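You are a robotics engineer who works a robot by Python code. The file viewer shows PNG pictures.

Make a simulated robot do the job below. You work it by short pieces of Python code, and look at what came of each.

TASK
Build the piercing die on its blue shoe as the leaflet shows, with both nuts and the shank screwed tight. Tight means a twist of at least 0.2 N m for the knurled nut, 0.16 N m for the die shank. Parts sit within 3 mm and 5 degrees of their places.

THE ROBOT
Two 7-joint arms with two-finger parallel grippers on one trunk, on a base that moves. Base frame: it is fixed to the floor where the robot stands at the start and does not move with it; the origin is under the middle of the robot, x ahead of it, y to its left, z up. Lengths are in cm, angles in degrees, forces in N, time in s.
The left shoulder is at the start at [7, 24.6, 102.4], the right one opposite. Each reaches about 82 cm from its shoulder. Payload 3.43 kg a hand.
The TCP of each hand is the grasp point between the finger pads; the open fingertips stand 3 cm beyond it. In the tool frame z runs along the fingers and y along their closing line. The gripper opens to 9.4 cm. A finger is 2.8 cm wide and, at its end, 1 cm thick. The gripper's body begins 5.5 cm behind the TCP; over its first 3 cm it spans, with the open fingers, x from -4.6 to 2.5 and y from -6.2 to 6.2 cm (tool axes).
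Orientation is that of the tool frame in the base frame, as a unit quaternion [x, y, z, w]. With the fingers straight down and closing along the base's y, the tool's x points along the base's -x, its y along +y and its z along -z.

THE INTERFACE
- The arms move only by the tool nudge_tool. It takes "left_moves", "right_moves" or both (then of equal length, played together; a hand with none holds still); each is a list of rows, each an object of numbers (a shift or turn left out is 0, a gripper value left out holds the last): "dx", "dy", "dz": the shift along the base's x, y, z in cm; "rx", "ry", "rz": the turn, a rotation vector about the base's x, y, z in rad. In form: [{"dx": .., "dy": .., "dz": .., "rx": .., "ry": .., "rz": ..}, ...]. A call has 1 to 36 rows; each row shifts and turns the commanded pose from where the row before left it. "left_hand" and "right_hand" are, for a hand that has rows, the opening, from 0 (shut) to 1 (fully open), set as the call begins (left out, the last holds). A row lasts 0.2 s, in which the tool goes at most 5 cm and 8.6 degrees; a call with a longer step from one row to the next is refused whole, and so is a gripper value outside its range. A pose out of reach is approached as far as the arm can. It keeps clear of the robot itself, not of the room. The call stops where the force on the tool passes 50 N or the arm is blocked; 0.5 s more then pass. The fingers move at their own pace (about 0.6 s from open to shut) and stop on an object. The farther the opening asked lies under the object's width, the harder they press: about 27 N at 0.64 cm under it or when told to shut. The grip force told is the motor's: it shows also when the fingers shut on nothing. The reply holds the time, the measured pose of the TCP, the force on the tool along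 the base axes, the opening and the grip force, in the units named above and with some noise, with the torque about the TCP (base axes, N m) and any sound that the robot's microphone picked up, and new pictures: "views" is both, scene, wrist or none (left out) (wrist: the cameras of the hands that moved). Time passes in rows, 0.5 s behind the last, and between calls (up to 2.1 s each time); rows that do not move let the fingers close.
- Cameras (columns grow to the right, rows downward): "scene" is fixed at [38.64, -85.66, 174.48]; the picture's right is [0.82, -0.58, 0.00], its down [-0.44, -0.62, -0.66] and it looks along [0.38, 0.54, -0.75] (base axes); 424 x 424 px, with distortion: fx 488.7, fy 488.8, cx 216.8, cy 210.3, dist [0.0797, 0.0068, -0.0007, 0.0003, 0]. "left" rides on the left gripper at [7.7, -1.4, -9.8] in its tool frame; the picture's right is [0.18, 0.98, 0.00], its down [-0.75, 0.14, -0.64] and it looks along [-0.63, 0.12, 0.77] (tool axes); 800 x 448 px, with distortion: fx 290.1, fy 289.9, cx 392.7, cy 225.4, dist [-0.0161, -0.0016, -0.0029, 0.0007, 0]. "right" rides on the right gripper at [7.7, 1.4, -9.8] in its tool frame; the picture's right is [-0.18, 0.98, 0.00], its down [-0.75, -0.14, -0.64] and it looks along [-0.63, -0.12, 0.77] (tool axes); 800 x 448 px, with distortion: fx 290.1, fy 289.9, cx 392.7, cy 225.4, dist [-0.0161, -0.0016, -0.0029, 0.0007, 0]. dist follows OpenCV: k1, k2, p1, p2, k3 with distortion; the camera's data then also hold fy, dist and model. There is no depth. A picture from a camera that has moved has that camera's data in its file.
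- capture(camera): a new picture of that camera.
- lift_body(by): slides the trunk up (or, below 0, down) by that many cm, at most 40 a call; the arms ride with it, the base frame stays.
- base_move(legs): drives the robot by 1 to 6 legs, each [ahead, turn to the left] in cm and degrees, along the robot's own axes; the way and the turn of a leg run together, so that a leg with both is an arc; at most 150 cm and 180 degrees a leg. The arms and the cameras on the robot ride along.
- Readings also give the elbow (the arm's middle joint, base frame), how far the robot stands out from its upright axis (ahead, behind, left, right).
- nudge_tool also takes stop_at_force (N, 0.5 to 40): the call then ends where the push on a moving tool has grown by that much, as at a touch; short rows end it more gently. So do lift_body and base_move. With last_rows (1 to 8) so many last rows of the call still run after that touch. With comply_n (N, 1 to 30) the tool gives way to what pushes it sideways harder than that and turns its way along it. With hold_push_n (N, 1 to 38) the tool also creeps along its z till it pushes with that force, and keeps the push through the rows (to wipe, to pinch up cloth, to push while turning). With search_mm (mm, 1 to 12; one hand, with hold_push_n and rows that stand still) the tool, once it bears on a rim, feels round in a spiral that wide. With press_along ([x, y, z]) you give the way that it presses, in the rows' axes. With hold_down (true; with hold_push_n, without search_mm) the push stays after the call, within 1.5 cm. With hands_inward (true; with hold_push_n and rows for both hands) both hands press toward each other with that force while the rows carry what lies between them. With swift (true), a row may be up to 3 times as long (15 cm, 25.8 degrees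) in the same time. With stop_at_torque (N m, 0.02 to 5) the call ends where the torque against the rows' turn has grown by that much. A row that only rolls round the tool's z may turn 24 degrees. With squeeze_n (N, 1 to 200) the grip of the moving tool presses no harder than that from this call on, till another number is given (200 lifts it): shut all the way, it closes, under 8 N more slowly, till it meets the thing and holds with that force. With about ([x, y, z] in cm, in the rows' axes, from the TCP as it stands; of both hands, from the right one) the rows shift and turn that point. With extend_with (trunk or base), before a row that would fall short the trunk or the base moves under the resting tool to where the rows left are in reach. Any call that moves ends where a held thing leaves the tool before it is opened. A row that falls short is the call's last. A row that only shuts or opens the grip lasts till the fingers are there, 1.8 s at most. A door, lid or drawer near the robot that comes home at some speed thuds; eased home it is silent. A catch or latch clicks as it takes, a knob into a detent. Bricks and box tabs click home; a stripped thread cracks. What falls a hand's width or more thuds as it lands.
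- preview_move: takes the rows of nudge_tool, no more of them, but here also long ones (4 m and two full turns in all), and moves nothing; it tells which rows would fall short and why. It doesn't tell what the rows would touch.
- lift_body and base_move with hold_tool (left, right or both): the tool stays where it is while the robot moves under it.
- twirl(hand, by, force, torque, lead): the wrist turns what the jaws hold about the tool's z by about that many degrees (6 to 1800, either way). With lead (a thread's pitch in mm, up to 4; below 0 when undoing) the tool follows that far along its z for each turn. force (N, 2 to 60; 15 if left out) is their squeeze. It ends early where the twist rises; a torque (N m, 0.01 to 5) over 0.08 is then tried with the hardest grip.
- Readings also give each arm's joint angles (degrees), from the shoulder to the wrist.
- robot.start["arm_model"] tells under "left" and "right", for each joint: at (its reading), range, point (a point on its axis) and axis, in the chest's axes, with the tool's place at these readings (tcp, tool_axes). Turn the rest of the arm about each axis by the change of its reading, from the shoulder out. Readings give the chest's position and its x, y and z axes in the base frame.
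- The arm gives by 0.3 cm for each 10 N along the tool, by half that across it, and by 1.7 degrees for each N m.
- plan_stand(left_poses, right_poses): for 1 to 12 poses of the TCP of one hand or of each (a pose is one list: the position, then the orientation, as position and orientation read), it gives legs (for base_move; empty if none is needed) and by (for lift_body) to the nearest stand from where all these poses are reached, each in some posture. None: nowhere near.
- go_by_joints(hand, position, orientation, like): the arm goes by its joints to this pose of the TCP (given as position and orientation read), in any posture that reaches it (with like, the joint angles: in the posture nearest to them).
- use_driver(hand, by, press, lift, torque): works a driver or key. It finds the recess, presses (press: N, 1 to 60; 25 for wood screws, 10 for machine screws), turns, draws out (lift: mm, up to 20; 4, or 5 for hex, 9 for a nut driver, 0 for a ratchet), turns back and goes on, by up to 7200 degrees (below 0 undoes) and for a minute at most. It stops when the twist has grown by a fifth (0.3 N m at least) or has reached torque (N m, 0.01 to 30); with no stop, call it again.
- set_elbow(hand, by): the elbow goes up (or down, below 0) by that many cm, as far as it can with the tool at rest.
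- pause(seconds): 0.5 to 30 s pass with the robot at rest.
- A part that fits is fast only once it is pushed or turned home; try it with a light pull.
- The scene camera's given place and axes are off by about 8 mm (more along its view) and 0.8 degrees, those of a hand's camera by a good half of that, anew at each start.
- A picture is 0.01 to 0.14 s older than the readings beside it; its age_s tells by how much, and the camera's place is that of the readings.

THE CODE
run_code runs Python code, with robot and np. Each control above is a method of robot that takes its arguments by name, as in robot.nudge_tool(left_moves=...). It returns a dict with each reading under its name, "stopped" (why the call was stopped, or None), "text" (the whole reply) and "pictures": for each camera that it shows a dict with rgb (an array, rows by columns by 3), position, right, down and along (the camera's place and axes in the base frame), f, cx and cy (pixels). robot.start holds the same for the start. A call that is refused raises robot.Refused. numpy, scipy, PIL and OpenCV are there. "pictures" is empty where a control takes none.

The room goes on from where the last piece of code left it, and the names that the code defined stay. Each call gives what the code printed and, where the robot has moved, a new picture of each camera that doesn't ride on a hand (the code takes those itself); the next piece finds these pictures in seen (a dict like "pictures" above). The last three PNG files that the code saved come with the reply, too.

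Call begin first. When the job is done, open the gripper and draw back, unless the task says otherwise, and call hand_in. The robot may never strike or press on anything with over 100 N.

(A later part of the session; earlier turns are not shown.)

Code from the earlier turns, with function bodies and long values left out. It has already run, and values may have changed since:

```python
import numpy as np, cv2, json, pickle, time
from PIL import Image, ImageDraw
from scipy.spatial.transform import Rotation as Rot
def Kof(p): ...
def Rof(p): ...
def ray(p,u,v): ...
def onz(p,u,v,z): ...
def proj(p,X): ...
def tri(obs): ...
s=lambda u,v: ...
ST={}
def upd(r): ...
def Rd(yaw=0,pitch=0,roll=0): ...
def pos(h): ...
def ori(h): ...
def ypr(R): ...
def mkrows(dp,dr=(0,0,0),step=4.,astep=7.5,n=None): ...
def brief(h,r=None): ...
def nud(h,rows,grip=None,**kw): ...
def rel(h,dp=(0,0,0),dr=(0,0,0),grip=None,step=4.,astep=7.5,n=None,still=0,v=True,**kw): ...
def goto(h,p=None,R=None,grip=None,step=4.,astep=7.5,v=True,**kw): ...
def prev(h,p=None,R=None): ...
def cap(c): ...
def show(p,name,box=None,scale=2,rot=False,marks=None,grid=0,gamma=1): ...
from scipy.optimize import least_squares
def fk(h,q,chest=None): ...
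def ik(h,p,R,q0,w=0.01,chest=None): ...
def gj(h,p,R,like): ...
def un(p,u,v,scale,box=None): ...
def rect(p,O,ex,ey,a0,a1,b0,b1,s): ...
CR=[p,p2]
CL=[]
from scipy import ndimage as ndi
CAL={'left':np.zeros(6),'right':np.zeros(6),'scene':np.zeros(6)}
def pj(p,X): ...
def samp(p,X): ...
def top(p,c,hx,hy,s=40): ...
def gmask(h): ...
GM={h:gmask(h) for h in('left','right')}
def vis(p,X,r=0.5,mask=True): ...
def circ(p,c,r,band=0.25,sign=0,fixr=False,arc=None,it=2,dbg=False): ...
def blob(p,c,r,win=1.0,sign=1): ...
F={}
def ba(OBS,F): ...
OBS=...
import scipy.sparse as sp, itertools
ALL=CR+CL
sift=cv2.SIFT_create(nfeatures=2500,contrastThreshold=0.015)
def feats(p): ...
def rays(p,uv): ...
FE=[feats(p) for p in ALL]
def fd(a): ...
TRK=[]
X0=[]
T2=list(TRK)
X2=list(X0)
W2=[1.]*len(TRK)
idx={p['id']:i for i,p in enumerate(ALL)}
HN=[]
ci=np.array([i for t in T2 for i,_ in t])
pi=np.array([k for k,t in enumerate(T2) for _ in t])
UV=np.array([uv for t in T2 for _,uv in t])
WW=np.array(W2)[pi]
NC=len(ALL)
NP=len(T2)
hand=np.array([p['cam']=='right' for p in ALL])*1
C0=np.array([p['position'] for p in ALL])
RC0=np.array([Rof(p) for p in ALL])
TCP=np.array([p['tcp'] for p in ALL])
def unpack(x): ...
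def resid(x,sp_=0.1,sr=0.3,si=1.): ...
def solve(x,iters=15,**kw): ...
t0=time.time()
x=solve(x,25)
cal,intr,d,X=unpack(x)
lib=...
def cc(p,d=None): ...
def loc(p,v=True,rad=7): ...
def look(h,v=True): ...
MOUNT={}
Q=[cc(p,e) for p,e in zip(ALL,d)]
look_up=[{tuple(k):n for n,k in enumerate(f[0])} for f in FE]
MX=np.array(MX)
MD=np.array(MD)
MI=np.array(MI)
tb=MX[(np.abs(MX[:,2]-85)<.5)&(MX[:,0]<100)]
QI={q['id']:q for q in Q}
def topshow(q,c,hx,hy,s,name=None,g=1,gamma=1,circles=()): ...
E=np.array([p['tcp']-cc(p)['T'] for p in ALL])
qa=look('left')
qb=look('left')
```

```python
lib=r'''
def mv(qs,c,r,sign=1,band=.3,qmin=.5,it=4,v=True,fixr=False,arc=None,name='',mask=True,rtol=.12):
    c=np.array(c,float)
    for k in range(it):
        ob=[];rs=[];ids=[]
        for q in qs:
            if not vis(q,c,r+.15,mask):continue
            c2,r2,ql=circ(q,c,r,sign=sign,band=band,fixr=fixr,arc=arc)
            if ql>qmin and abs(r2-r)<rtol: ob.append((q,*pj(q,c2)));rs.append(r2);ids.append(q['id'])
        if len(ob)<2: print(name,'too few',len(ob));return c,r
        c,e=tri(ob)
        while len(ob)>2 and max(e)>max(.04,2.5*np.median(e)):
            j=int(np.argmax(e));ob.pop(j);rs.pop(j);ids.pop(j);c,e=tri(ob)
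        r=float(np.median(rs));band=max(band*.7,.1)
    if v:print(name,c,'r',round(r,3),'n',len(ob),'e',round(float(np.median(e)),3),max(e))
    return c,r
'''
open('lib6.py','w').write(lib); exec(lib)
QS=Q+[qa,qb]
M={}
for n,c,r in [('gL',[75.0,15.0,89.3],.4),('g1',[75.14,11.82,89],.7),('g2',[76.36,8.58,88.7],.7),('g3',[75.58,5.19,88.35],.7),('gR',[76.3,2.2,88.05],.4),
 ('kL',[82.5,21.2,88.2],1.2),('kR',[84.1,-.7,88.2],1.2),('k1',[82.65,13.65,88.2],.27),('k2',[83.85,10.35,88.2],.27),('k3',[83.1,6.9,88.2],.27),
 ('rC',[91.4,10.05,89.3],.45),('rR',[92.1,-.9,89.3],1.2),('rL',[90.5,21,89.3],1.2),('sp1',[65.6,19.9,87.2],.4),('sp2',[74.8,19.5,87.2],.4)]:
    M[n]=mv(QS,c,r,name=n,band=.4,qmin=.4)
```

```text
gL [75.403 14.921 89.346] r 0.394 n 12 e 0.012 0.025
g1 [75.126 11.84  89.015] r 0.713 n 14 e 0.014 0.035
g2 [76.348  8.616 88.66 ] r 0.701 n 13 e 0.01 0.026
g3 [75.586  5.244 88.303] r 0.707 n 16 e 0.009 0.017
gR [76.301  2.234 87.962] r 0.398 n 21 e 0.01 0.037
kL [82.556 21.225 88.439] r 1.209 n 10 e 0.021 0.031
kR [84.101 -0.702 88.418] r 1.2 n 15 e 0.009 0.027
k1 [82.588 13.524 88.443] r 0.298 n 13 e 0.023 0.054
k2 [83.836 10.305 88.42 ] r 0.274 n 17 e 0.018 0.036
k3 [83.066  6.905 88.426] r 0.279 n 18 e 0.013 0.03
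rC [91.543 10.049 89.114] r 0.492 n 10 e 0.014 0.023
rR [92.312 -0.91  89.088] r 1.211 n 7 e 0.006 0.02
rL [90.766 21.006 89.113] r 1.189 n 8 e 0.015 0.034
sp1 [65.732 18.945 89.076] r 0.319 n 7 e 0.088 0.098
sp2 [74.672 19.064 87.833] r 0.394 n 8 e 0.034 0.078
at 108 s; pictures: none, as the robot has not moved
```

```python
goto('left',[74,8,103],Rd(4,0))
QR=[]
for P_,y,pt in [([74,-28,99],4,0),([71,-27,96.5],4,15),([71,-17,96.5],4,15),([76,-15,97.5],4,-10),([76,-28,97.5],4,-10)]:
    goto('right',P_,Rd(y,pt),still=3);QR.append(look('right'))
SO=np.array([73.565,-21.675,87.5]);ea=np.array([np.cos(np.radians(4.03)),np.sin(np.radians(4.03)),0]);eb=np.array([-ea[1],ea[0],0]);ez=np.array([0,0,1.])
def SH(a,b,z=87.5): return np.array([*(SO+a*ea+b*eb)[:2],z])
def toSH(X): X=np.array(X);return np.array([(X-SO)@ea,(X-SO)@eb,X[2]])
def side(q,c,hw,z0,z1,s=80,name=None,gamma=1,lines=()):
    """upright plane through c that faces the camera"""
    n=np.array(c[:2])-q['position'][:2];n/=np.linalg.norm(n);e=np.array([n[1],-n[0],0])
    A,Z=np.meshgrid(np.arange(-hw,hw,1/s),np.arange(z1,z0,-1/s))
    X=np.array([c[0],c[1],0])+A[...,None]*e+Z[...,None]*ez
    a=np.nan_to_num(samp(q,X)).clip(0,255);a=(255*(a/255.)**gamma).astype(np.uint8);I=Image.fromarray(a);dr=ImageDraw.Draw(I)
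    for z in np.arange(np.ceil(z0*2)/2,z1,.5): b=(z1-z)*s;dr.line([0,b,8,b],fill='cyan');dr.text((10,b-5),'%g'%z,fill='cyan')
    for t in np.arange(-np.floor(hw*2)/2,hw,.5): b=(t+hw)*s;dr.line([b,0,b,8 if t else 20],fill='cyan')
    for t in lines:
        b=(t+hw)*s
        for yy in range(0,I.size[1],12):dr.line([b,yy,b,yy+3],fill='magenta')
    if name:I.save(name+'.png')
    return I
def cat(ims,name,cols=None):
    cols=cols or len(ims);w=max(i.size[0] for i in ims);h=max(i.size[1] for i in ims);rows=-(-len(ims)//cols)
    I=Image.new('RGB',(w*cols,h*rows))
    for k,i in enumerate(ims):I.paste(i,(w*(k%cols),h*(k//cols)))
    I.save(name+'.png')
cat([side(QR[i],SH(0,b),1.3,86.5,95,100,lines=(-.35,.35)) for i,b in((0,-6.4),(1,-6.4),(2,-6.4),(2,6.4),(1,6.4),(3,6.4))],'a')
show(QR[1],'b',rot=True)
```

```text
left p [ 73.92   8.11 102.93] ypr [ 3.78 -0.    0.  ] F [-0.7, 0.1, -0.1] T [-0.01, -0.02, 0.03] w 9.42 g 0.1 stop None 
right p [ 73.84 -27.98  98.96] ypr [3.78 0.   0.11] F [-0.1, -0.3, -0.5] T [0.04, 0.0, 0.01] w 9.41 g 0.0 stop None 
loc 50 n 98 / 142 med 0.39 d [-0.08   0.01   0.123] [-0.1   0.03  0.04]
right p [ 71.19 -27.01  96.58] ypr [ 4.43 15.29 -0.25] F [0.2, -0.2, -0.2] T [0.0, -0.02, -0.02] w 9.41 g 0.1 stop None 
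loc 51 n 54 / 81 med 0.46 d [0.116 0.069 0.166] [-0.01 -0.08 -0.08]
right p [ 71.   -16.86  96.4 ] ypr [ 3.7  14.72 -0.02] F [0.0, 0.5, 0.0] T [0.03, 0.0, 0.02] w 9.41 g 0.1 stop None 
loc 52 n 64 / 86 med 0.4 d [ 0.099 -0.015 -0.087] [-0.07 -0.   -0.07]
right p [ 75.94 -15.17  97.51] ypr [  4.07 -10.09   0.47] F [-0.6, -0.6, 0.8] T [0.03, 0.02, 0.0] w 9.41 g 0.0 stop None 
loc 53 n 98 / 126 med 0.28 d [-0.025 -0.074  0.123] [ 0.01 -0.02  0.02]
right p [ 76.08 -27.97  97.4 ] ypr [ 4.01 -9.76 -0.23] F [-0.4, 0.3, -0.9] T [0.01, 0.02, 0.0] w 9.41 g 0.0 stop None 
loc 54 n 94 / 125 med 0.39 d [-0.007  0.018  0.002] [-0.09  0.06 -0.08]
at 118 s; pictures: scene, a.png, b.png
```

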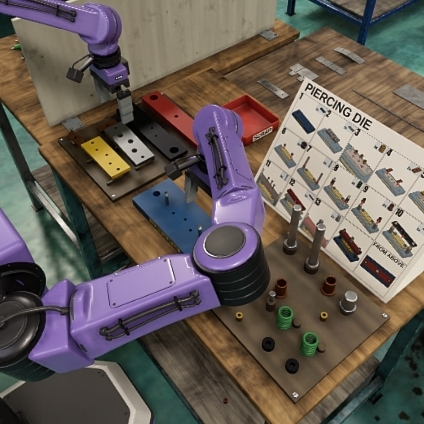

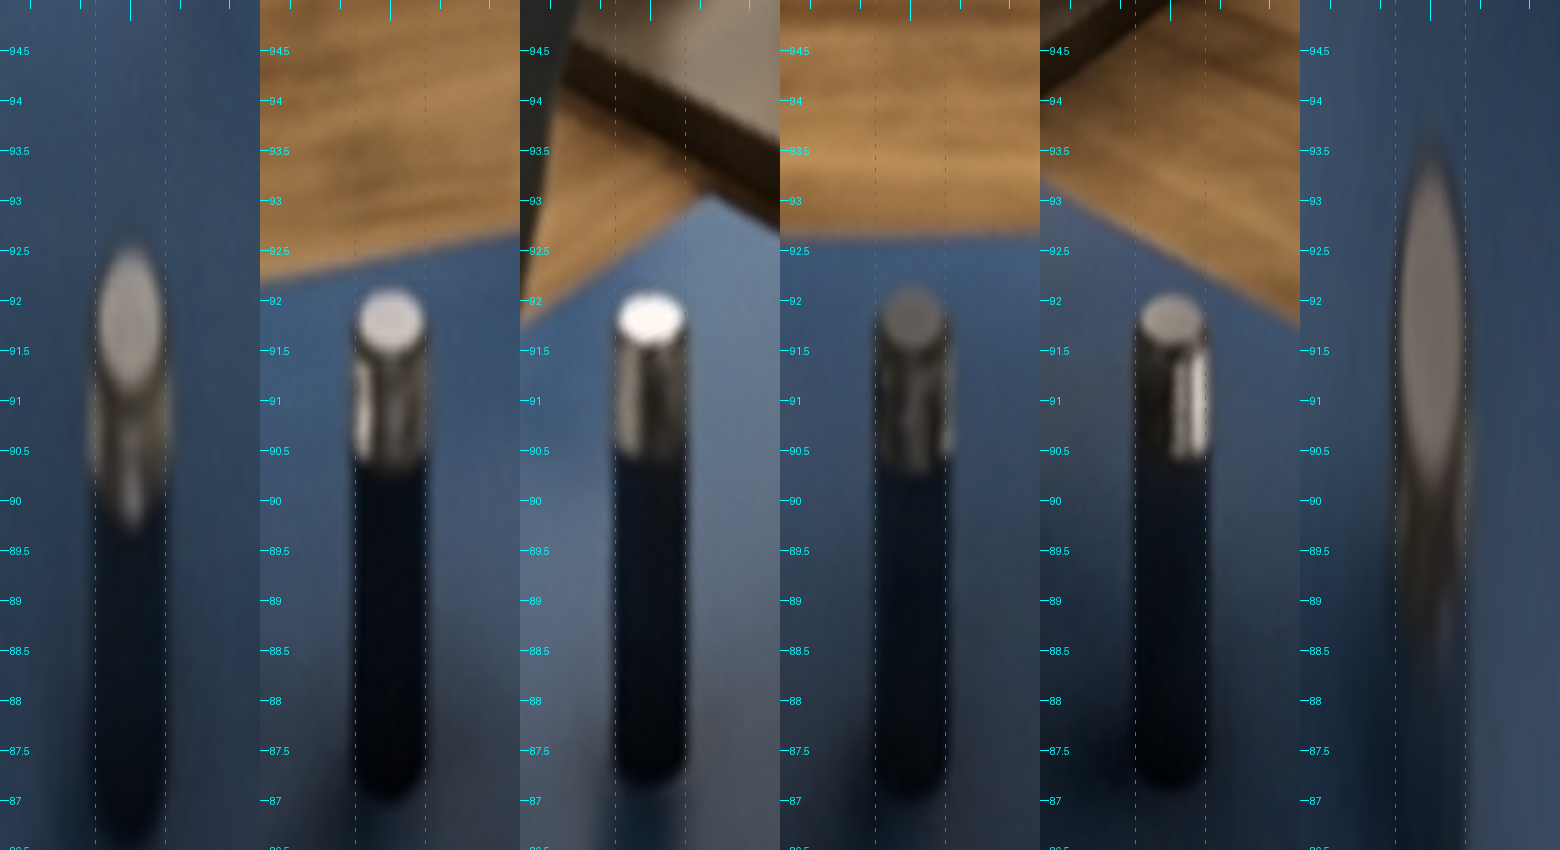

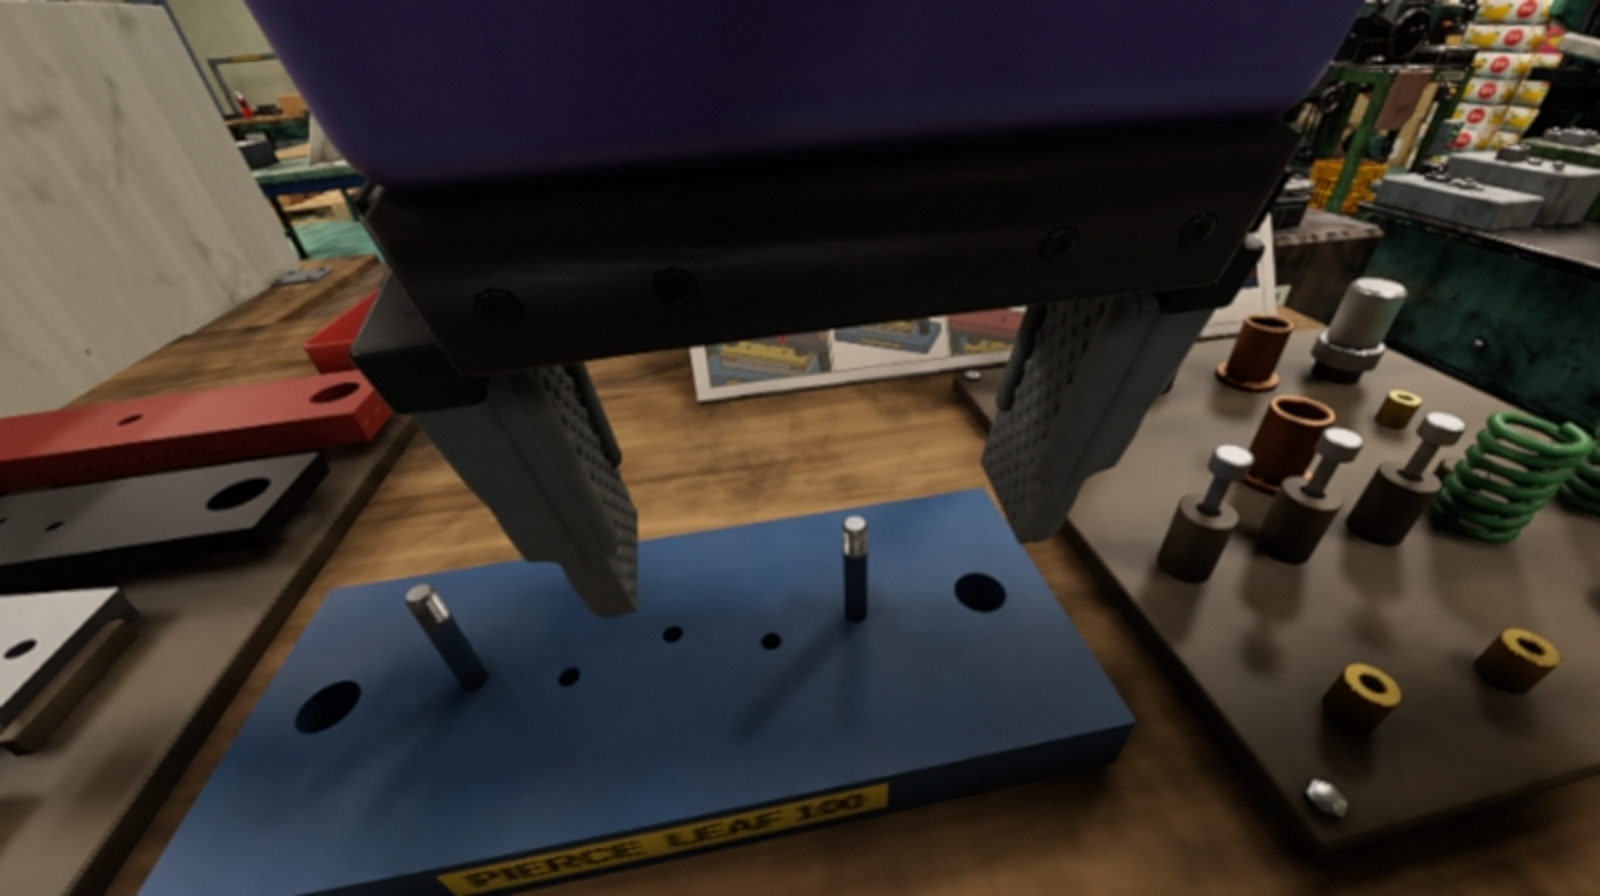

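```python
cum=np.zeros(3);q0=look('right',False);t0=time.time()
for dp in [(0,0,0),(.05,0,0),(.05,0,0),(.05,0,0),(-.05,0,0),(-.05,0,0),(0,.05,0),(0,.05,0),(0,-.1,0),(0,0,-.5),(0,0,-.5),(0,0,1),(2,3,2),(-2,-3,-2),(0,0,0)]:
    rel('right',dp,still=2,v=False);cum+=dp;q=look('right',False)
    print(dp,'true-cmd',q['T']-q0['T']-cum,'read-true',pos('right')-q['T'],'cam-true',-q['d'][:3],ypr(q['Rt']).round(2))
print(time.time()-t0)
cat([side(qa,[72.7,16.1,0],2,85,91,100),side(qa,[65.1,15.5,0],2,85,91,100),side(QR[1],[73.6,.7,0],2,85,91,100,gamma=.7)],'a')
```

```text
(0, 0, 0) true-cmd [ 0.007 -0.033 -0.011] read-true [ 0.078  0.028 -0.036] cam-true [0.007 0.001 0.008] [ 4.08 -9.81 -0.21]
(0.05, 0, 0) true-cmd [ 0.041 -0.058  0.078] read-true [ 0.064 -0.118  0.024] cam-true [ 0.015 -0.12  -0.048] [ 4.05 -9.79 -0.21]
(0.05, 0, 0) true-cmd [-0.006 -0.052  0.081] read-true [ 0.06  -0.124  0.021] cam-true [ 0.014 -0.127 -0.05 ] [ 4.06 -9.79 -0.23]
(0.05, 0, 0) true-cmd [0.019 0.025 0.077] read-true [0.016 0.099 0.076] cam-true [ 0.024 -0.058 -0.073] [ 4.05 -9.81 -0.22]
(-0.05, 0, 0) true-cmd [ 0.026 -0.043  0.146] read-true [-0.082  0.078  0.007] cam-true [0.053 0.021 0.04 ] [ 4.08 -9.81 -0.2 ]
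(-0.05, 0, 0) true-cmd [ 0.103 -0.012  0.117] read-true [-0.088  0.087  0.006] cam-true [0.046 0.02  0.038] [ 4.07 -9.83 -0.2 ]
(0, 0.05, 0) true-cmd [0.028 0.012 0.189] read-true [-0.113 -0.068 -0.106] cam-true [-0.058 -0.034 -0.086] [ 4.07 -9.81 -0.21]
(0, 0.05, 0) true-cmd [-0.011  0.02   0.147] read-true [-0.115 -0.075 -0.114] cam-true [-0.061 -0.043 -0.095] [ 4.06 -9.8  -0.24]
(0, -0.1, 0) true-cmd [ 0.025 -0.024  0.141] read-true [ 0.029  0.078 -0.008] cam-true [ 0.022 -0.061  0.091] [ 4.07 -9.81 -0.21]
(0, 0, -0.5) true-cmd [ 0.071 -0.014  0.207] read-true [-0.057  0.009  0.006] cam-true [ 0.01   0.07  -0.031] [ 4.06 -9.81 -0.22]
(0, 0, -0.5) true-cmd [0.108 0.006 0.205] read-true [-0.083 -0.012  0.008] cam-true [ 0.014 -0.066 -0.188] [ 4.03 -9.81 -0.2 ]
(0, 0, 1) true-cmd [0.089 0.004 0.087] read-true [-0.104  0.001 -0.125] cam-true [-0.042 -0.004 -0.003] [ 4.06 -9.8  -0.18]
(2, 3, 2) true-cmd [-0.058  0.099  0.14 ] read-true [ 0.072  0.005 -0.108] cam-true [-0.031 -0.077  0.007] [ 4.07 -9.8  -0.22]
(-2, -3, -2) true-cmd [-0.01   0.051  0.158] read-true [-0.036  0.054 -0.026] cam-true [-0.06  -0.054 -0.031] [ 4.08 -9.78 -0.19]
(0, 0, 0) true-cmd [-0.005  0.032  0.168] read-true [-0.04   0.043 -0.025] cam-true [-0.059 -0.058 -0.023] [ 4.06 -9.82 -0.22]
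42.13520336151123
at 129 s; pictures: scene, a.png
```

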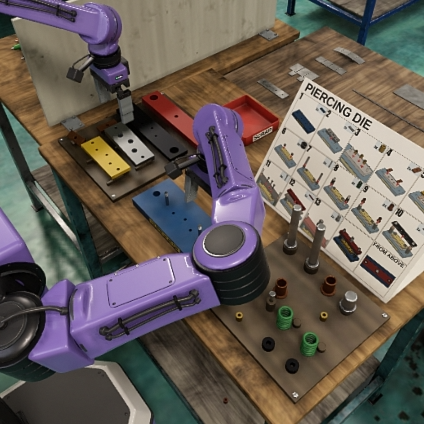

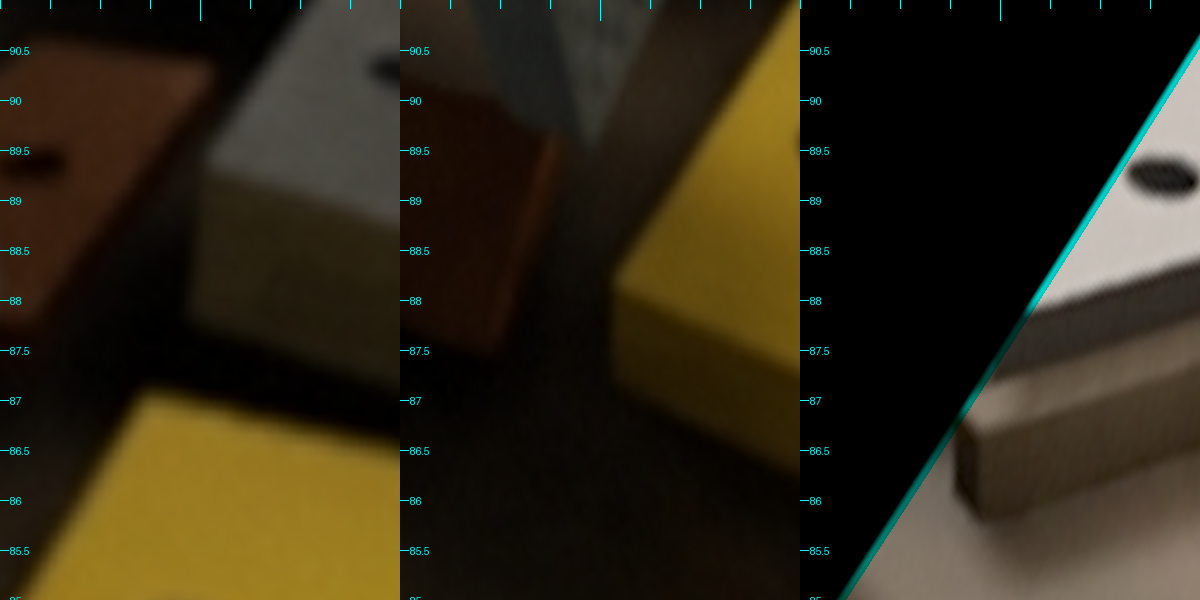

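```python
goto('right',[72,-40,106],Rd(4,0));goto('right',[70,-58,106],Rd(4,0))
q=np.array(ST['left_joint angles']);print(q)
for yaw in(94,-86):
    qq=q.copy()
    for y_ in np.linspace(4,yaw,5): qq,e=ik('left',np.array([76,8.6,98]),Rd(y_),qq)
    for P_ in([76,8.6,90],[91.5,10,91],[68.5,8,90],[73.6,-21.7,90],[73.6,-21.7,107]):
        q2,e=ik('left',np.array(P_),Rd(yaw),qq);print(yaw,P_,q2.round(0),round(e,2),fk('left',q2)[2][3].round(0))
```

```text
right p [ 72.1  -40.09 106.  ] ypr [ 4.01 -0.01 -0.34] F [-0.1, -0.2, 1.3] T [0.0, -0.02, 0.01] w 9.41 g 0.0 stop None 
right p [ 69.98 -58.15 105.99] ypr [ 4.01 -0.11  0.23] F [-0.4, -0.2, -0.7] T [0.0, 0.04, 0.0] w 9.41 g 0.0 stop None 
[145.   44.4  32.7 104.2 -31.6 -85.3  59.9]
94 [76, 8.6, 90] [135.  23.  13. 100. -25. -51. 127.] 0.0 [ 52.  15. 132.]
94 [91.5, 10, 91] [107.  13.  24.  43.  -6. -81. 120.] 0.0 [ 59.  10. 120.]
94 [68.5, 8, 90] [146.  23.   7. 118. -32. -41. 130.] 0.0 [ 48.  15. 135.]
94 [73.6, -21.7, 90] [131. -14.  33.  89.  -9. -52. 153.] 0.0 [ 55.  -4. 131.]
94 [73.6, -21.7, 107] [148.  -7.  40.  86.   5. -77. 157.] 0.0 [ 49.  -1. 137.]
-86 [76, 8.6, 90] [116.  50.  49. 100. -54. -79. -26.] 0.0 [ 49.  25. 121.]
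-86 [91.5, 10, 91] [ 98.  23.  59.  43. -37. -91. -48.] 0.0 [ 59.  14. 117.]
-86 [68.5, 8, 90] [122.  62.  45. 118. -61. -81. -17.] 0.0 [ 45.  28. 121.]
-86 [73.6, -21.7, 90] [111.   6.  58.  89. -46. -74.   2.] 0.0 [ 59.   5. 123.]
-86 [73.6, -21.7, 107] [128.   8.  64.  86. -22. -92.   2.] 0.0 [ 55.   6. 131.]
at 133 s; pictures: scene
```

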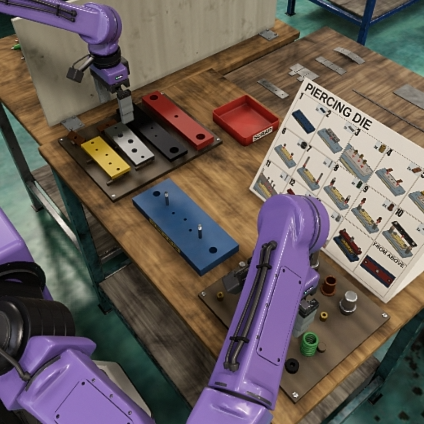

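```python
lib=r'''
def m_circ(c,r,n=40,a0=0,a1=360):
    t=np.radians(np.linspace(a0,a1,n,endpoint=False));return np.c_[c[0]+r*np.cos(t),c[1]+r*np.sin(t),0*t+c[2],-np.sin(t),np.cos(t),0*t]
def m_line(a,b,ds=.25,trim=.15):
    a=np.array(a,float);b=np.array(b,float);L=np.linalg.norm(b-a);t=(b-a)/L;s=np.linspace(trim,L-trim,max(2,int(L/ds)));return np.c_[a+s[:,None]*t,np.tile(t,(len(s),1))]
def m_rect(ha,hb,z=0,ds=.25):
    C=[(ha,hb,z),(-ha,hb,z),(-ha,-hb,z),(ha,-hb,z)];return np.vstack([m_line(C[i],C[(i+1)%4],ds) for i in range(4)])
def m_sil(q,R,t,r,z0,z1,ds=.1,c=(0,0)):
    e=R.T@(q['position']-t)-np.array([c[0],c[1],0]);D=np.hypot(e[0],e[1]);a=np.arctan2(e[1],e[0]);b=np.arccos(min(r/D,1))
    return np.vstack([m_line((c[0]+r*np.cos(x),c[1]+r*np.sin(x),z0),(c[0]+r*np.cos(x),c[1]+r*np.sin(x),z1),ds,.02) for x in(a-b,a+b)])
def gmaskw(q):
    """hand body and fingers as seen at this opening"""
    h=q['cam'];m=np.zeros((448,800),np.uint8)
    if h=='right': pts=[(245,0),(355,200),(345,360),(460,385),(1215,305),(1270,250),(1305,130),(1365,0)]
    else: pts=[(310,0),(375,150),(398,255),(440,298),(1150,378),(1240,350),(1275,270),(1210,195),(1325,0)]
    cv2.fillPoly(m,[np.array([[(1600-a)/2,(896-b)/2] for a,b in pts],np.int32)],1)
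    w=q['w']/2
    for s_ in(1,-1):
        for seg in FING:
            Pn=np.array([[sx*hw,s_*(w+y),z] for z,hw,th in seg for sx in(1,-1) for y in(-.05,th)])
            cv2.fillConvexPoly(m,cv2.convexHull(pj(q,q['T']+Pn@q['Rt'].T).round().astype(np.int32)),1)
    return m
FING=[[(3.05,1.1,.9),(.8,1.5,1.3)],[(.8,1.5,1.9),(-5.5,1.6,2.4)]]
def edges(q,Mo,R,t,k,mask=None,gmin=2.5):
    X=Mo[:,:3]@R.T+t;Y=(X-q['position'])@Rof(q);uv=pj(q,X);tv=pj(q,X+.01*Mo[:,3:6]@R.T)-uv;tv/=np.linalg.norm(tv,axis=1,keepdims=True)+1e-9;nv=np.c_[-tv[:,1],tv[:,0]]
    H,W=q['rgb'].shape[:2]
    ok=(Y[:,2]>1)&(np.abs(Y[:,:2]/Y[:,2:]).max(1)<1.7)&(uv[:,0]>k+1)&(uv[:,0]<W-k-2)&(uv[:,1]>k+1)&(uv[:,1]<H-k-2)
    if mask is not None: ok[ok]&=mask[uv[ok,1].astype(int),uv[ok,0].astype(int)]==0
    I=np.where(ok)[0]
    if len(I)==0: return I,np.zeros((0,2)),np.zeros((0,2)),np.zeros(0)
    s_=np.arange(-k-1.5,k+1.51,.25);im=q['rgb'].astype(np.float32);S_=0
    for o in(-1,0,1):
        U=(uv[I,None]+o*tv[I,None]+s_[None,:,None]*nv[I,None]).astype(np.float32);S_=S_+cv2.remap(im,U[...,0],U[...,1],cv2.INTER_CUBIC,borderMode=cv2.BORDER_REPLICATE)/3
    g=np.linalg.norm(ndi.gaussian_filter1d(S_,2.5,axis=1,order=1,mode='nearest'),axis=2)*4
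    pk=np.zeros_like(g);pk[:,5:-5]=((g[:,5:-5]>=g[:,4:-6])&(g[:,5:-5]>g[:,6:-4]))*g[:,5:-5]
    j=np.argmax(pk*np.exp(-.5*(s_/(k*.8))**2),1).clip(1,len(s_)-2);i=np.arange(len(I));a,b,c=g[i,j-1],g[i,j],g[i,j+1]
    off=s_[j]+.25*np.clip(.5*(a-c)/np.minimum(a-2*b+c,-1e-6),-1,1);good=pk[i,j]>gmin
    return I[good],(uv[I]+off[:,None]*nv[I])[good],nv[I][good],np.clip(b[good]/10,0,1)
def fit(qs,model,R,t,sp_=(.3,.3,.3),sr=(2,2,2),ks=(6,3,2,1.5),frame=None,v=True,name='',usemask=True,dbg=None,gmin=2.5,sig=.5):
    """model: array or f(q,R,t). frame='tool': R,t are given in the tool frame of each picture. priors in the object's axes"""
    if isinstance(qs,dict):qs=[qs]
    R=np.array(R,float);t=np.array(t,float);x=np.zeros(6);sg=np.r_[np.array(sp_,float)*np.ones(3),np.radians(np.array(sr,float)*np.ones(3))]
    def pose(x,q=None):
        R2=R@Rot.from_rotvec(x[3:]*sg[3:]).as_matrix();t2=t+R@(x[:3]*sg[:3])
        return (q['Rt']@R2,q['T']+q['Rt']@t2) if frame=='tool' and q is not None else (R2,t2)
    mk=[gmaskw(q) if usemask and q['cam']!='scene' else None for q in qs]
    for k in ks:
        D=[]
        for q,m in zip(qs,mk):
            Rq,tq=pose(x,q);Mo=model(q,Rq,tq) if callable(model) else model
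            I,E,N,w=edges(q,Mo,Rq,tq,k,m,gmin);D.append((q,Mo[I,:3],E,N,w))
        def f0(x):
            o=[]
            for q,Pm,E,N,w in D:
                Rq,tq=pose(x,q);o.append(((pj(q,Pm@Rq.T+tq)-E)*N).sum(1))
            return np.concatenate(o)
        w0=np.concatenate([d_[4] for d_ in D])
        for sc in(k/2,k/4,max(.3,k/6)):
            w=w0/(1+(f0(x)/sc)**2);s_=least_squares(lambda x:np.r_[f0(x)*w/sig,x],x);x=s_.x
    e=np.abs(f0(x));R2,t2=pose(x)
    sd=np.sqrt(np.diag(np.linalg.inv(s_.jac.T@s_.jac)))*sg
    if v:print(name,'t',t2,'n',int((e<.6).sum()),'/',len(e),'med',np.median(e).round(2) if len(e) else None,'moved',(x[:3]*sg[:3]).round(3),np.degrees(x[3:]*sg[3:]).round(2),'sd',sd[:3].round(3))
    if dbg:
        ims=[]
        for q,Pm,E,N,w in D[:6]:
            Rq,tq=pose(x,q);Mo=model(q,Rq,tq) if callable(model) else model;ims.append(overlay(q,Mo,Rq,tq,size=1500 if len(D)==1 else 750 if len(D)<5 else 520))
        cat(ims,dbg,None if len(ims)<3 else 2 if len(ims)==4 else 3)
    return R2,t2
def overlay(q,Mo,R,t,name=None,size=1400,pad=25,gamma=.75):
    uv=pj(q,Mo[:,:3]@R.T+t);H,W=q['rgb'].shape[:2];uv=uv[(uv[:,0]>0)&(uv[:,0]<W)&(uv[:,1]>0)&(uv[:,1]<H)]
    if not len(uv): uv=np.array([[0,0],[W,H]])
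    x0,y0=np.maximum(uv.min(0)-pad,0).astype(int);x1,y1=np.minimum(uv.max(0)+pad,[W,H]).astype(int);s=min(size/(x1-x0),size*.7/(y1-y0),10)
    I=show(q,None,(x0,y0,x1,y1),s,gamma=gamma);d=ImageDraw.Draw(I)
    for u,v in uv: a=(u-x0+.5)*s-.5;b=(v-y0+.5)*s-.5;d.rectangle([a-.6,b-.6,a+.6,b+.6],fill=(255,0,255))
    if q['cam']!='scene':I=I.rotate(180)
    if name:I.save(name+'.png')
    return I
def Rz(a): return Rot.from_euler('z',a,degrees=True).as_matrix()
def eul(R): return Rot.from_matrix(R).as_euler('ZYX',degrees=True).round(2)
H3=[(-.5,3.33),(.5,0),(-.5,-3.33)]
def m_plate(hb,big,small,ha=2.8,ds=.25): return np.vstack([m_rect(ha,hb,0,ds)]+[m_circ((0,s*big[0],0),big[1],int(16+big[1]*30)) for s in(1,-1)]+[m_circ((a,b,0),small,int(12+small*25)) for a,b in H3 if small])
GREY=m_plate(7.8,(6.4,.4),.705);YEL=m_plate(7.8,(6.4,.4),.31);BLK=m_plate(13,(11,1.2),.28);RED=np.vstack([m_plate(13,(11,1.2),0),m_circ((0,0,0),.49,24)])
'''
open('lib7.py','w').write(lib); exec(lib)
Rg=Rz(4.05)@Rot.from_euler('x',6.2,degrees=True).as_matrix()
Rg,tg=fit([QI[47],QI[32],QI[33],qb],GREY,Rg,[75.852,8.578,88.654],name='grey',dbg='a');print(eul(Rg))
Ry,ty=fit([QI[47],QI[32],QI[34],qa],YEL,Rz(4.05),[68.455,7.93,88.23],name='yel');print(eul(Ry))
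cat([topshow(QI[20],SO,8,15,35),topshow(QI[37],SO,8,15,35)],'b',1)
q=QR[1];m=gmaskw(q);show((q['rgb']*(1-.0*m[...,None])+m[...,None]*np.array([60,0,0])).clip(0,255).astype(np.uint8),'c',rot=True)
```

```text
grey t [75.852  8.574 88.66 ] n 977 / 1100 med 0.28 moved [-0.001 -0.003  0.007] [ 0.2  -1.1   0.05] sd [0.003 0.004 0.006]
[ 3.97 -1.1   6.4 ]
yel t [68.449  7.923 88.229] n 878 / 1089 med 0.23 moved [-0.007 -0.007 -0.001] [ 0.06 -0.43 -0.01] sd [0.002 0.004 0.004]
[ 4.04 -0.43  0.06]
at 133 s; pictures: a.png, b.png, c.png
```

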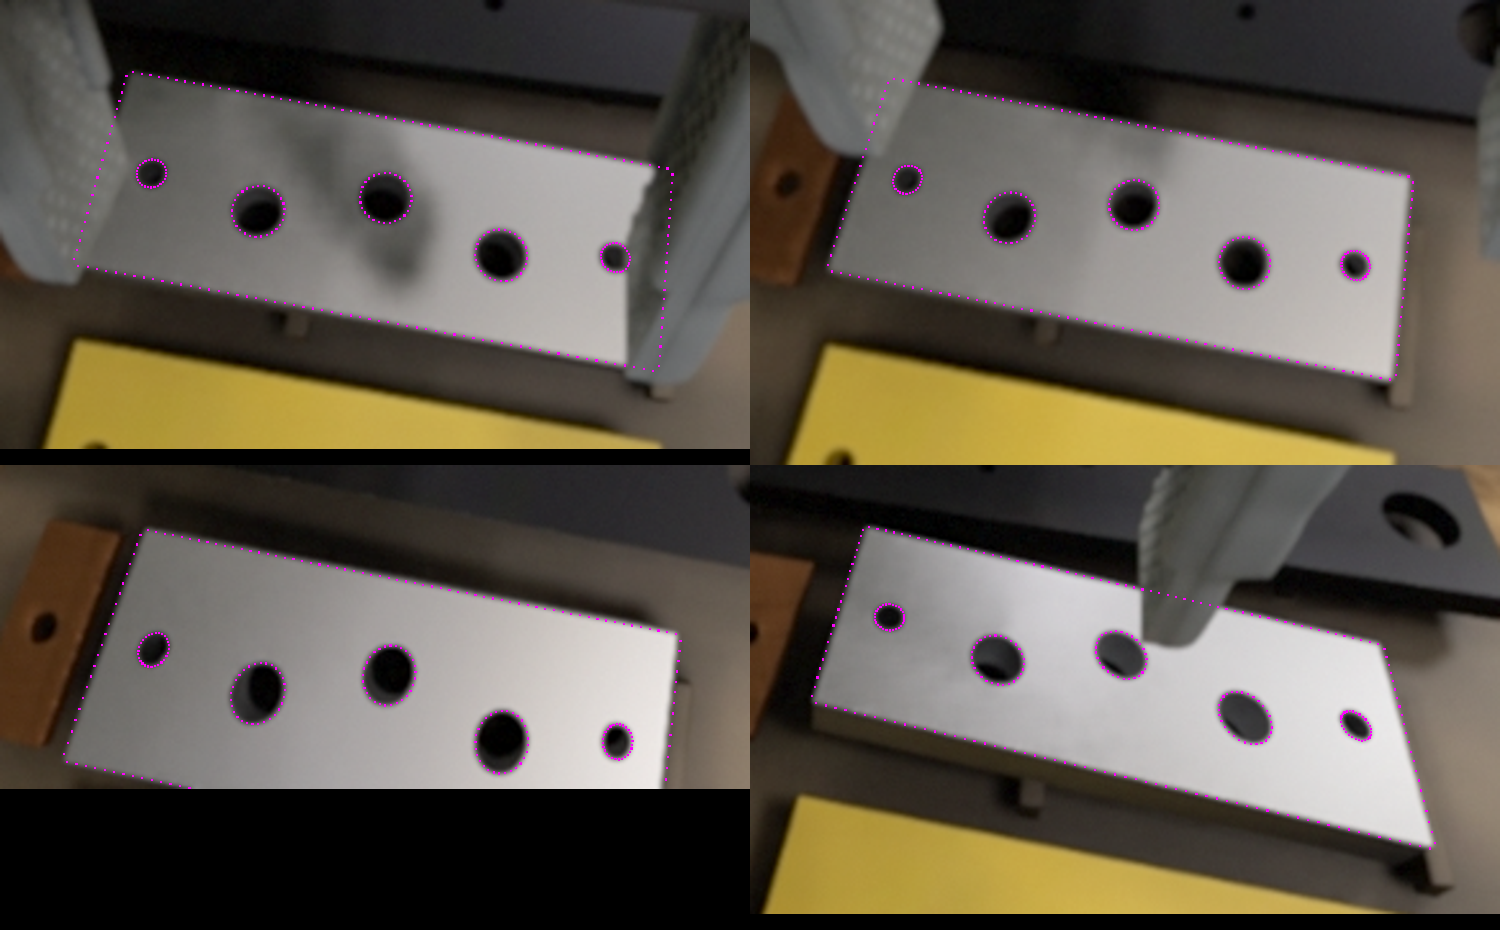

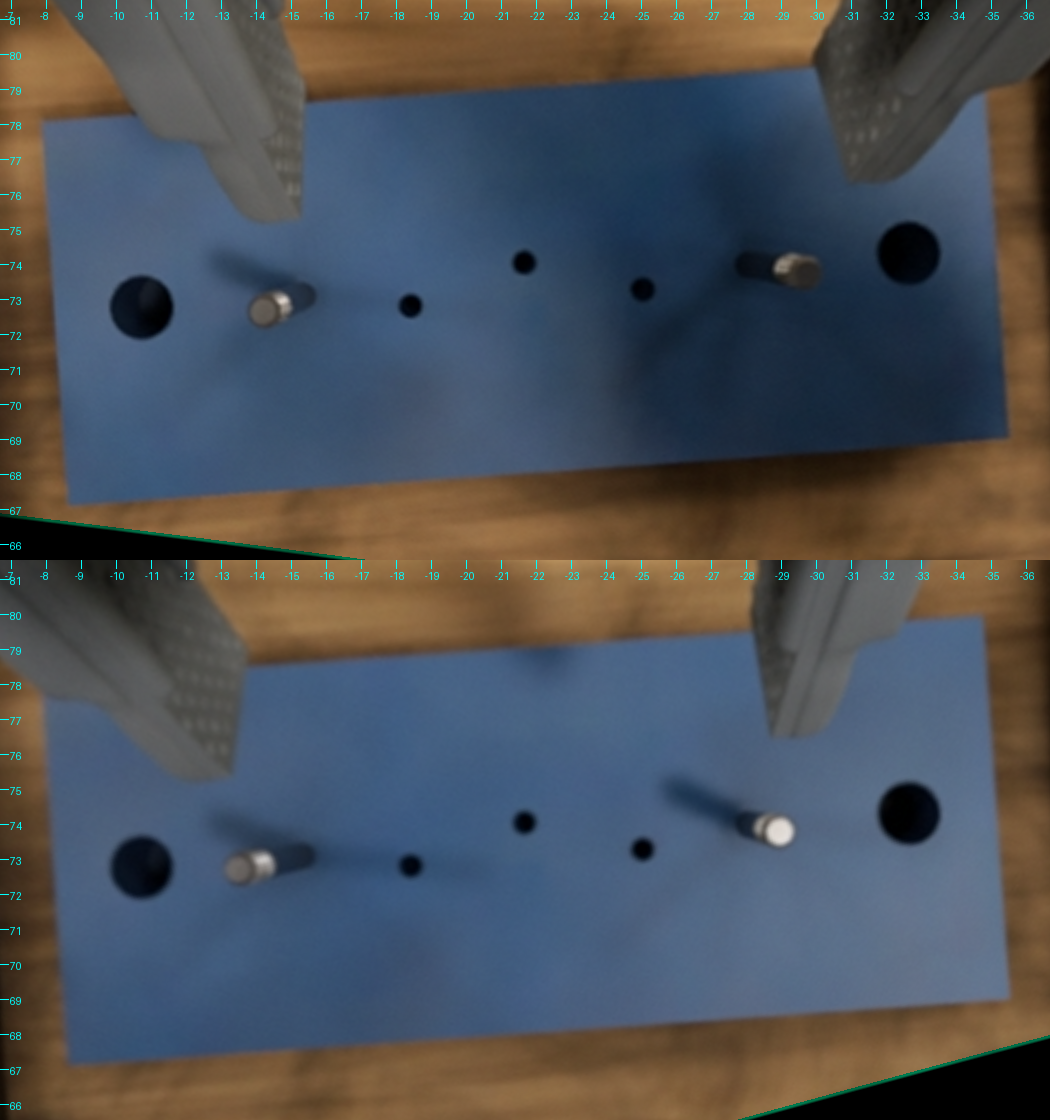

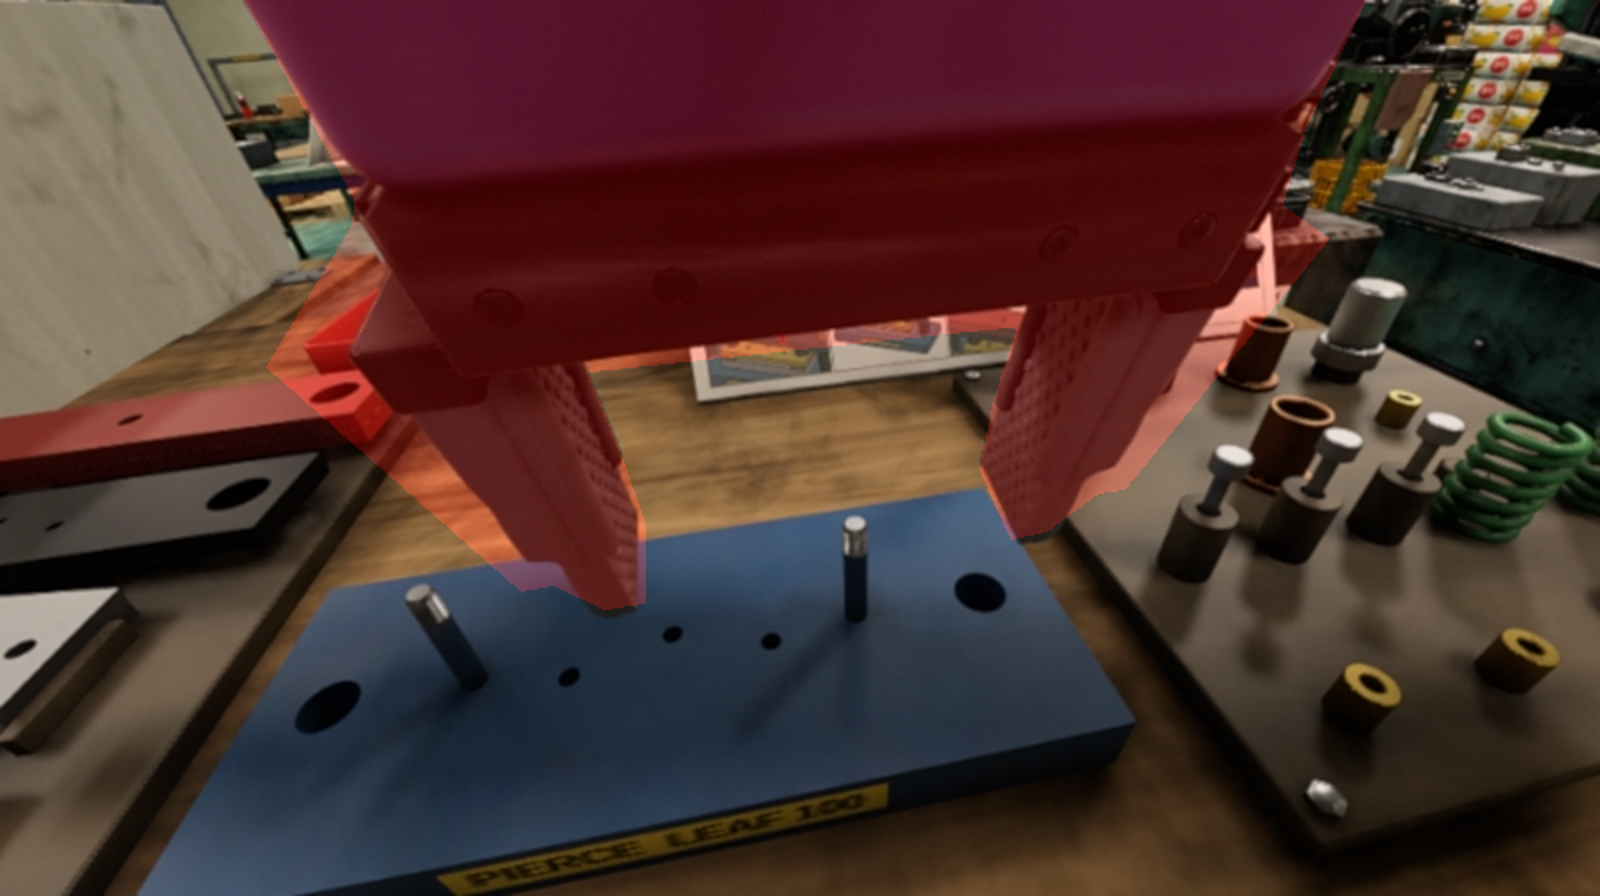

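```python
lib=r'''
SHOE=np.vstack([m_rect(5.5,13.5,0,.35)]+[m_circ((0,s*11,0),.89,36) for s in(1,-1)]+[m_circ((a,b,0),.315,16) for a,b in H3])
def feats(p):
    g=cv2.cvtColor(p['rgb'],cv2.COLOR_RGB2GRAY);m=GM[p['cam']] if p['w']>9.2 else gmaskw(cc(p));m=(1-cv2.dilate(m,np.ones((11,11),np.uint8)))*255
    k,d=sift.detectAndCompute(g,m.astype(np.uint8));d=np.sqrt(d/d.sum(1,keepdims=True));return np.array([x.pt for x in k])-0.25,d
def onwood(X):
    s=np.array([(X-SO)@ea,(X-SO)@eb]).T
    return (s[:,0]>-11.5)&(s[:,0]<20)&(s[:,1]>-17)&(s[:,1]<17.5)
def addplane(q):
    """features on the open bench top around the shoe"""
    global MX,MD,MI
    kp,de=feats(q['raw']);D=rays(q,kp);o=q['position'];ok=D[:,2]<-.2
    X=o+D*((85-o[2])/D[:,2])[:,None];ok&=onwood(X)
    for z in np.arange(85,max(TOPZ,87.6),.5):
        Y=o+D*((z-o[2])/D[:,2])[:,None]-SO;ha=6.5 if z<88 else 4
        ok&=~((np.abs(Y@ea)<ha)&(np.abs(Y@eb)<14.5))
    n=ok.sum();MX=np.vstack([MX,X[ok]]);MD=np.vstack([MD,de[ok]]);MI=np.r_[MI,MI.max()+1+np.arange(n)];return int(n)
TOPZ=87.6
'''
open('lib8.py','w').write(lib); exec(lib)
FING=[[(3.15,1.2,.9),(.8,1.5,1.2)],[(.8,1.5,1.6),(-5.5,1.6,1.8)]]
goto('left',[76,4,103],Rd(-86),grip=.72)
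QL=[]
for P_ in([74,-8,100],[73.6,-21.7,100],[73.6,-21.7,96.5]):
    goto('left',P_,Rd(-86),still=3);q=look('left');QL.append(q)
    R_,t_=fit(q,SHOE,Rz(4.03),SO,sr=.05,name='shoe');print(t_-SO)
show(q,'a',rot=True)
goto('right',[66,-44,97],Rd(50,20));goto('right',[68,-38,96],Rd(55,30),still=3)
qr=look('right');show(qr,'b',rot=True)
```

```text
left p [ 76.17   4.03 102.95] ypr [-85.87  -0.09  -0.24] F [0.9, 0.3, 0.0] T [-0.01, 0.02, -0.01] w 6.78 g 0.1 stop None 
left p [73.96 -8.   99.91] ypr [-85.87   0.25   0.23] F [0.7, 0.1, -0.2] T [-0.02, 0.02, -0.03] w 6.78 g 0.1 stop None 
loc 71 n 115 / 160 med 0.39 d [ 0.05   0.11  -0.015] [ 0.05  0.11 -0.07]
shoe t [ 73.561 -21.674  87.527] n 171 / 182 med 0.11 moved [-0.004  0.001  0.027] [0. 0. 0.] sd [0.009 0.013 0.025]
[-0.004  0.001  0.027]
left p [ 73.42 -21.62 100.  ] ypr [-86.44  -0.16   0.01] F [0.3, -0.2, 0.5] T [0.0, -0.01, 0.06] w 6.78 g 0.0 stop None 
loc 72 n 150 / 209 med 0.37 d [0.014 0.097 0.03 ] [ 0.01  0.15 -0.04]
shoe t [ 73.559 -21.687  87.525] n 197 / 209 med 0.12 moved [-0.007 -0.011  0.025] [-0.01 -0.    0.01] sd [0.005 0.012 0.016]
[-0.006 -0.012  0.025]
left p [ 73.62 -21.83  96.58] ypr [-85.87  -0.08   0.08] F [-0.2, -0.5, 0.8] T [0.0, -0.04, -0.01] w 6.78 g 0.2 stop None 
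loc 73 n 114 / 163 med 0.44 d [ 0.03   0.085 -0.097] [ 0.    0.19 -0.05]
shoe t [ 73.562 -21.695  87.508] n 187 / 204 med 0.11 moved [-0.005 -0.02   0.008] [-0.01  0.    0.01] sd [0.004 0.01  0.013]
[-0.003 -0.02   0.008]
right p [ 66.18 -43.85  96.93] ypr [50.04 20.51 -0.17] F [0.0, 0.1, -0.3] T [0.01, 0.01, 0.02] w 9.41 g 0.2 stop None 
right p [ 67.88 -38.16  96.12] ypr [54.77 29.85  0.2 ] F [0.5, -0.9, -0.3] T [0.0, 0.0, 0.03] w 9.41 g 0.1 stop None 
loc 74 n 49 / 71 med 0.38 d [0.073 0.05  0.004] [ 0.01 -0.04 -0.  ]
at 144 s; pictures: scene, a.png, b.png
```

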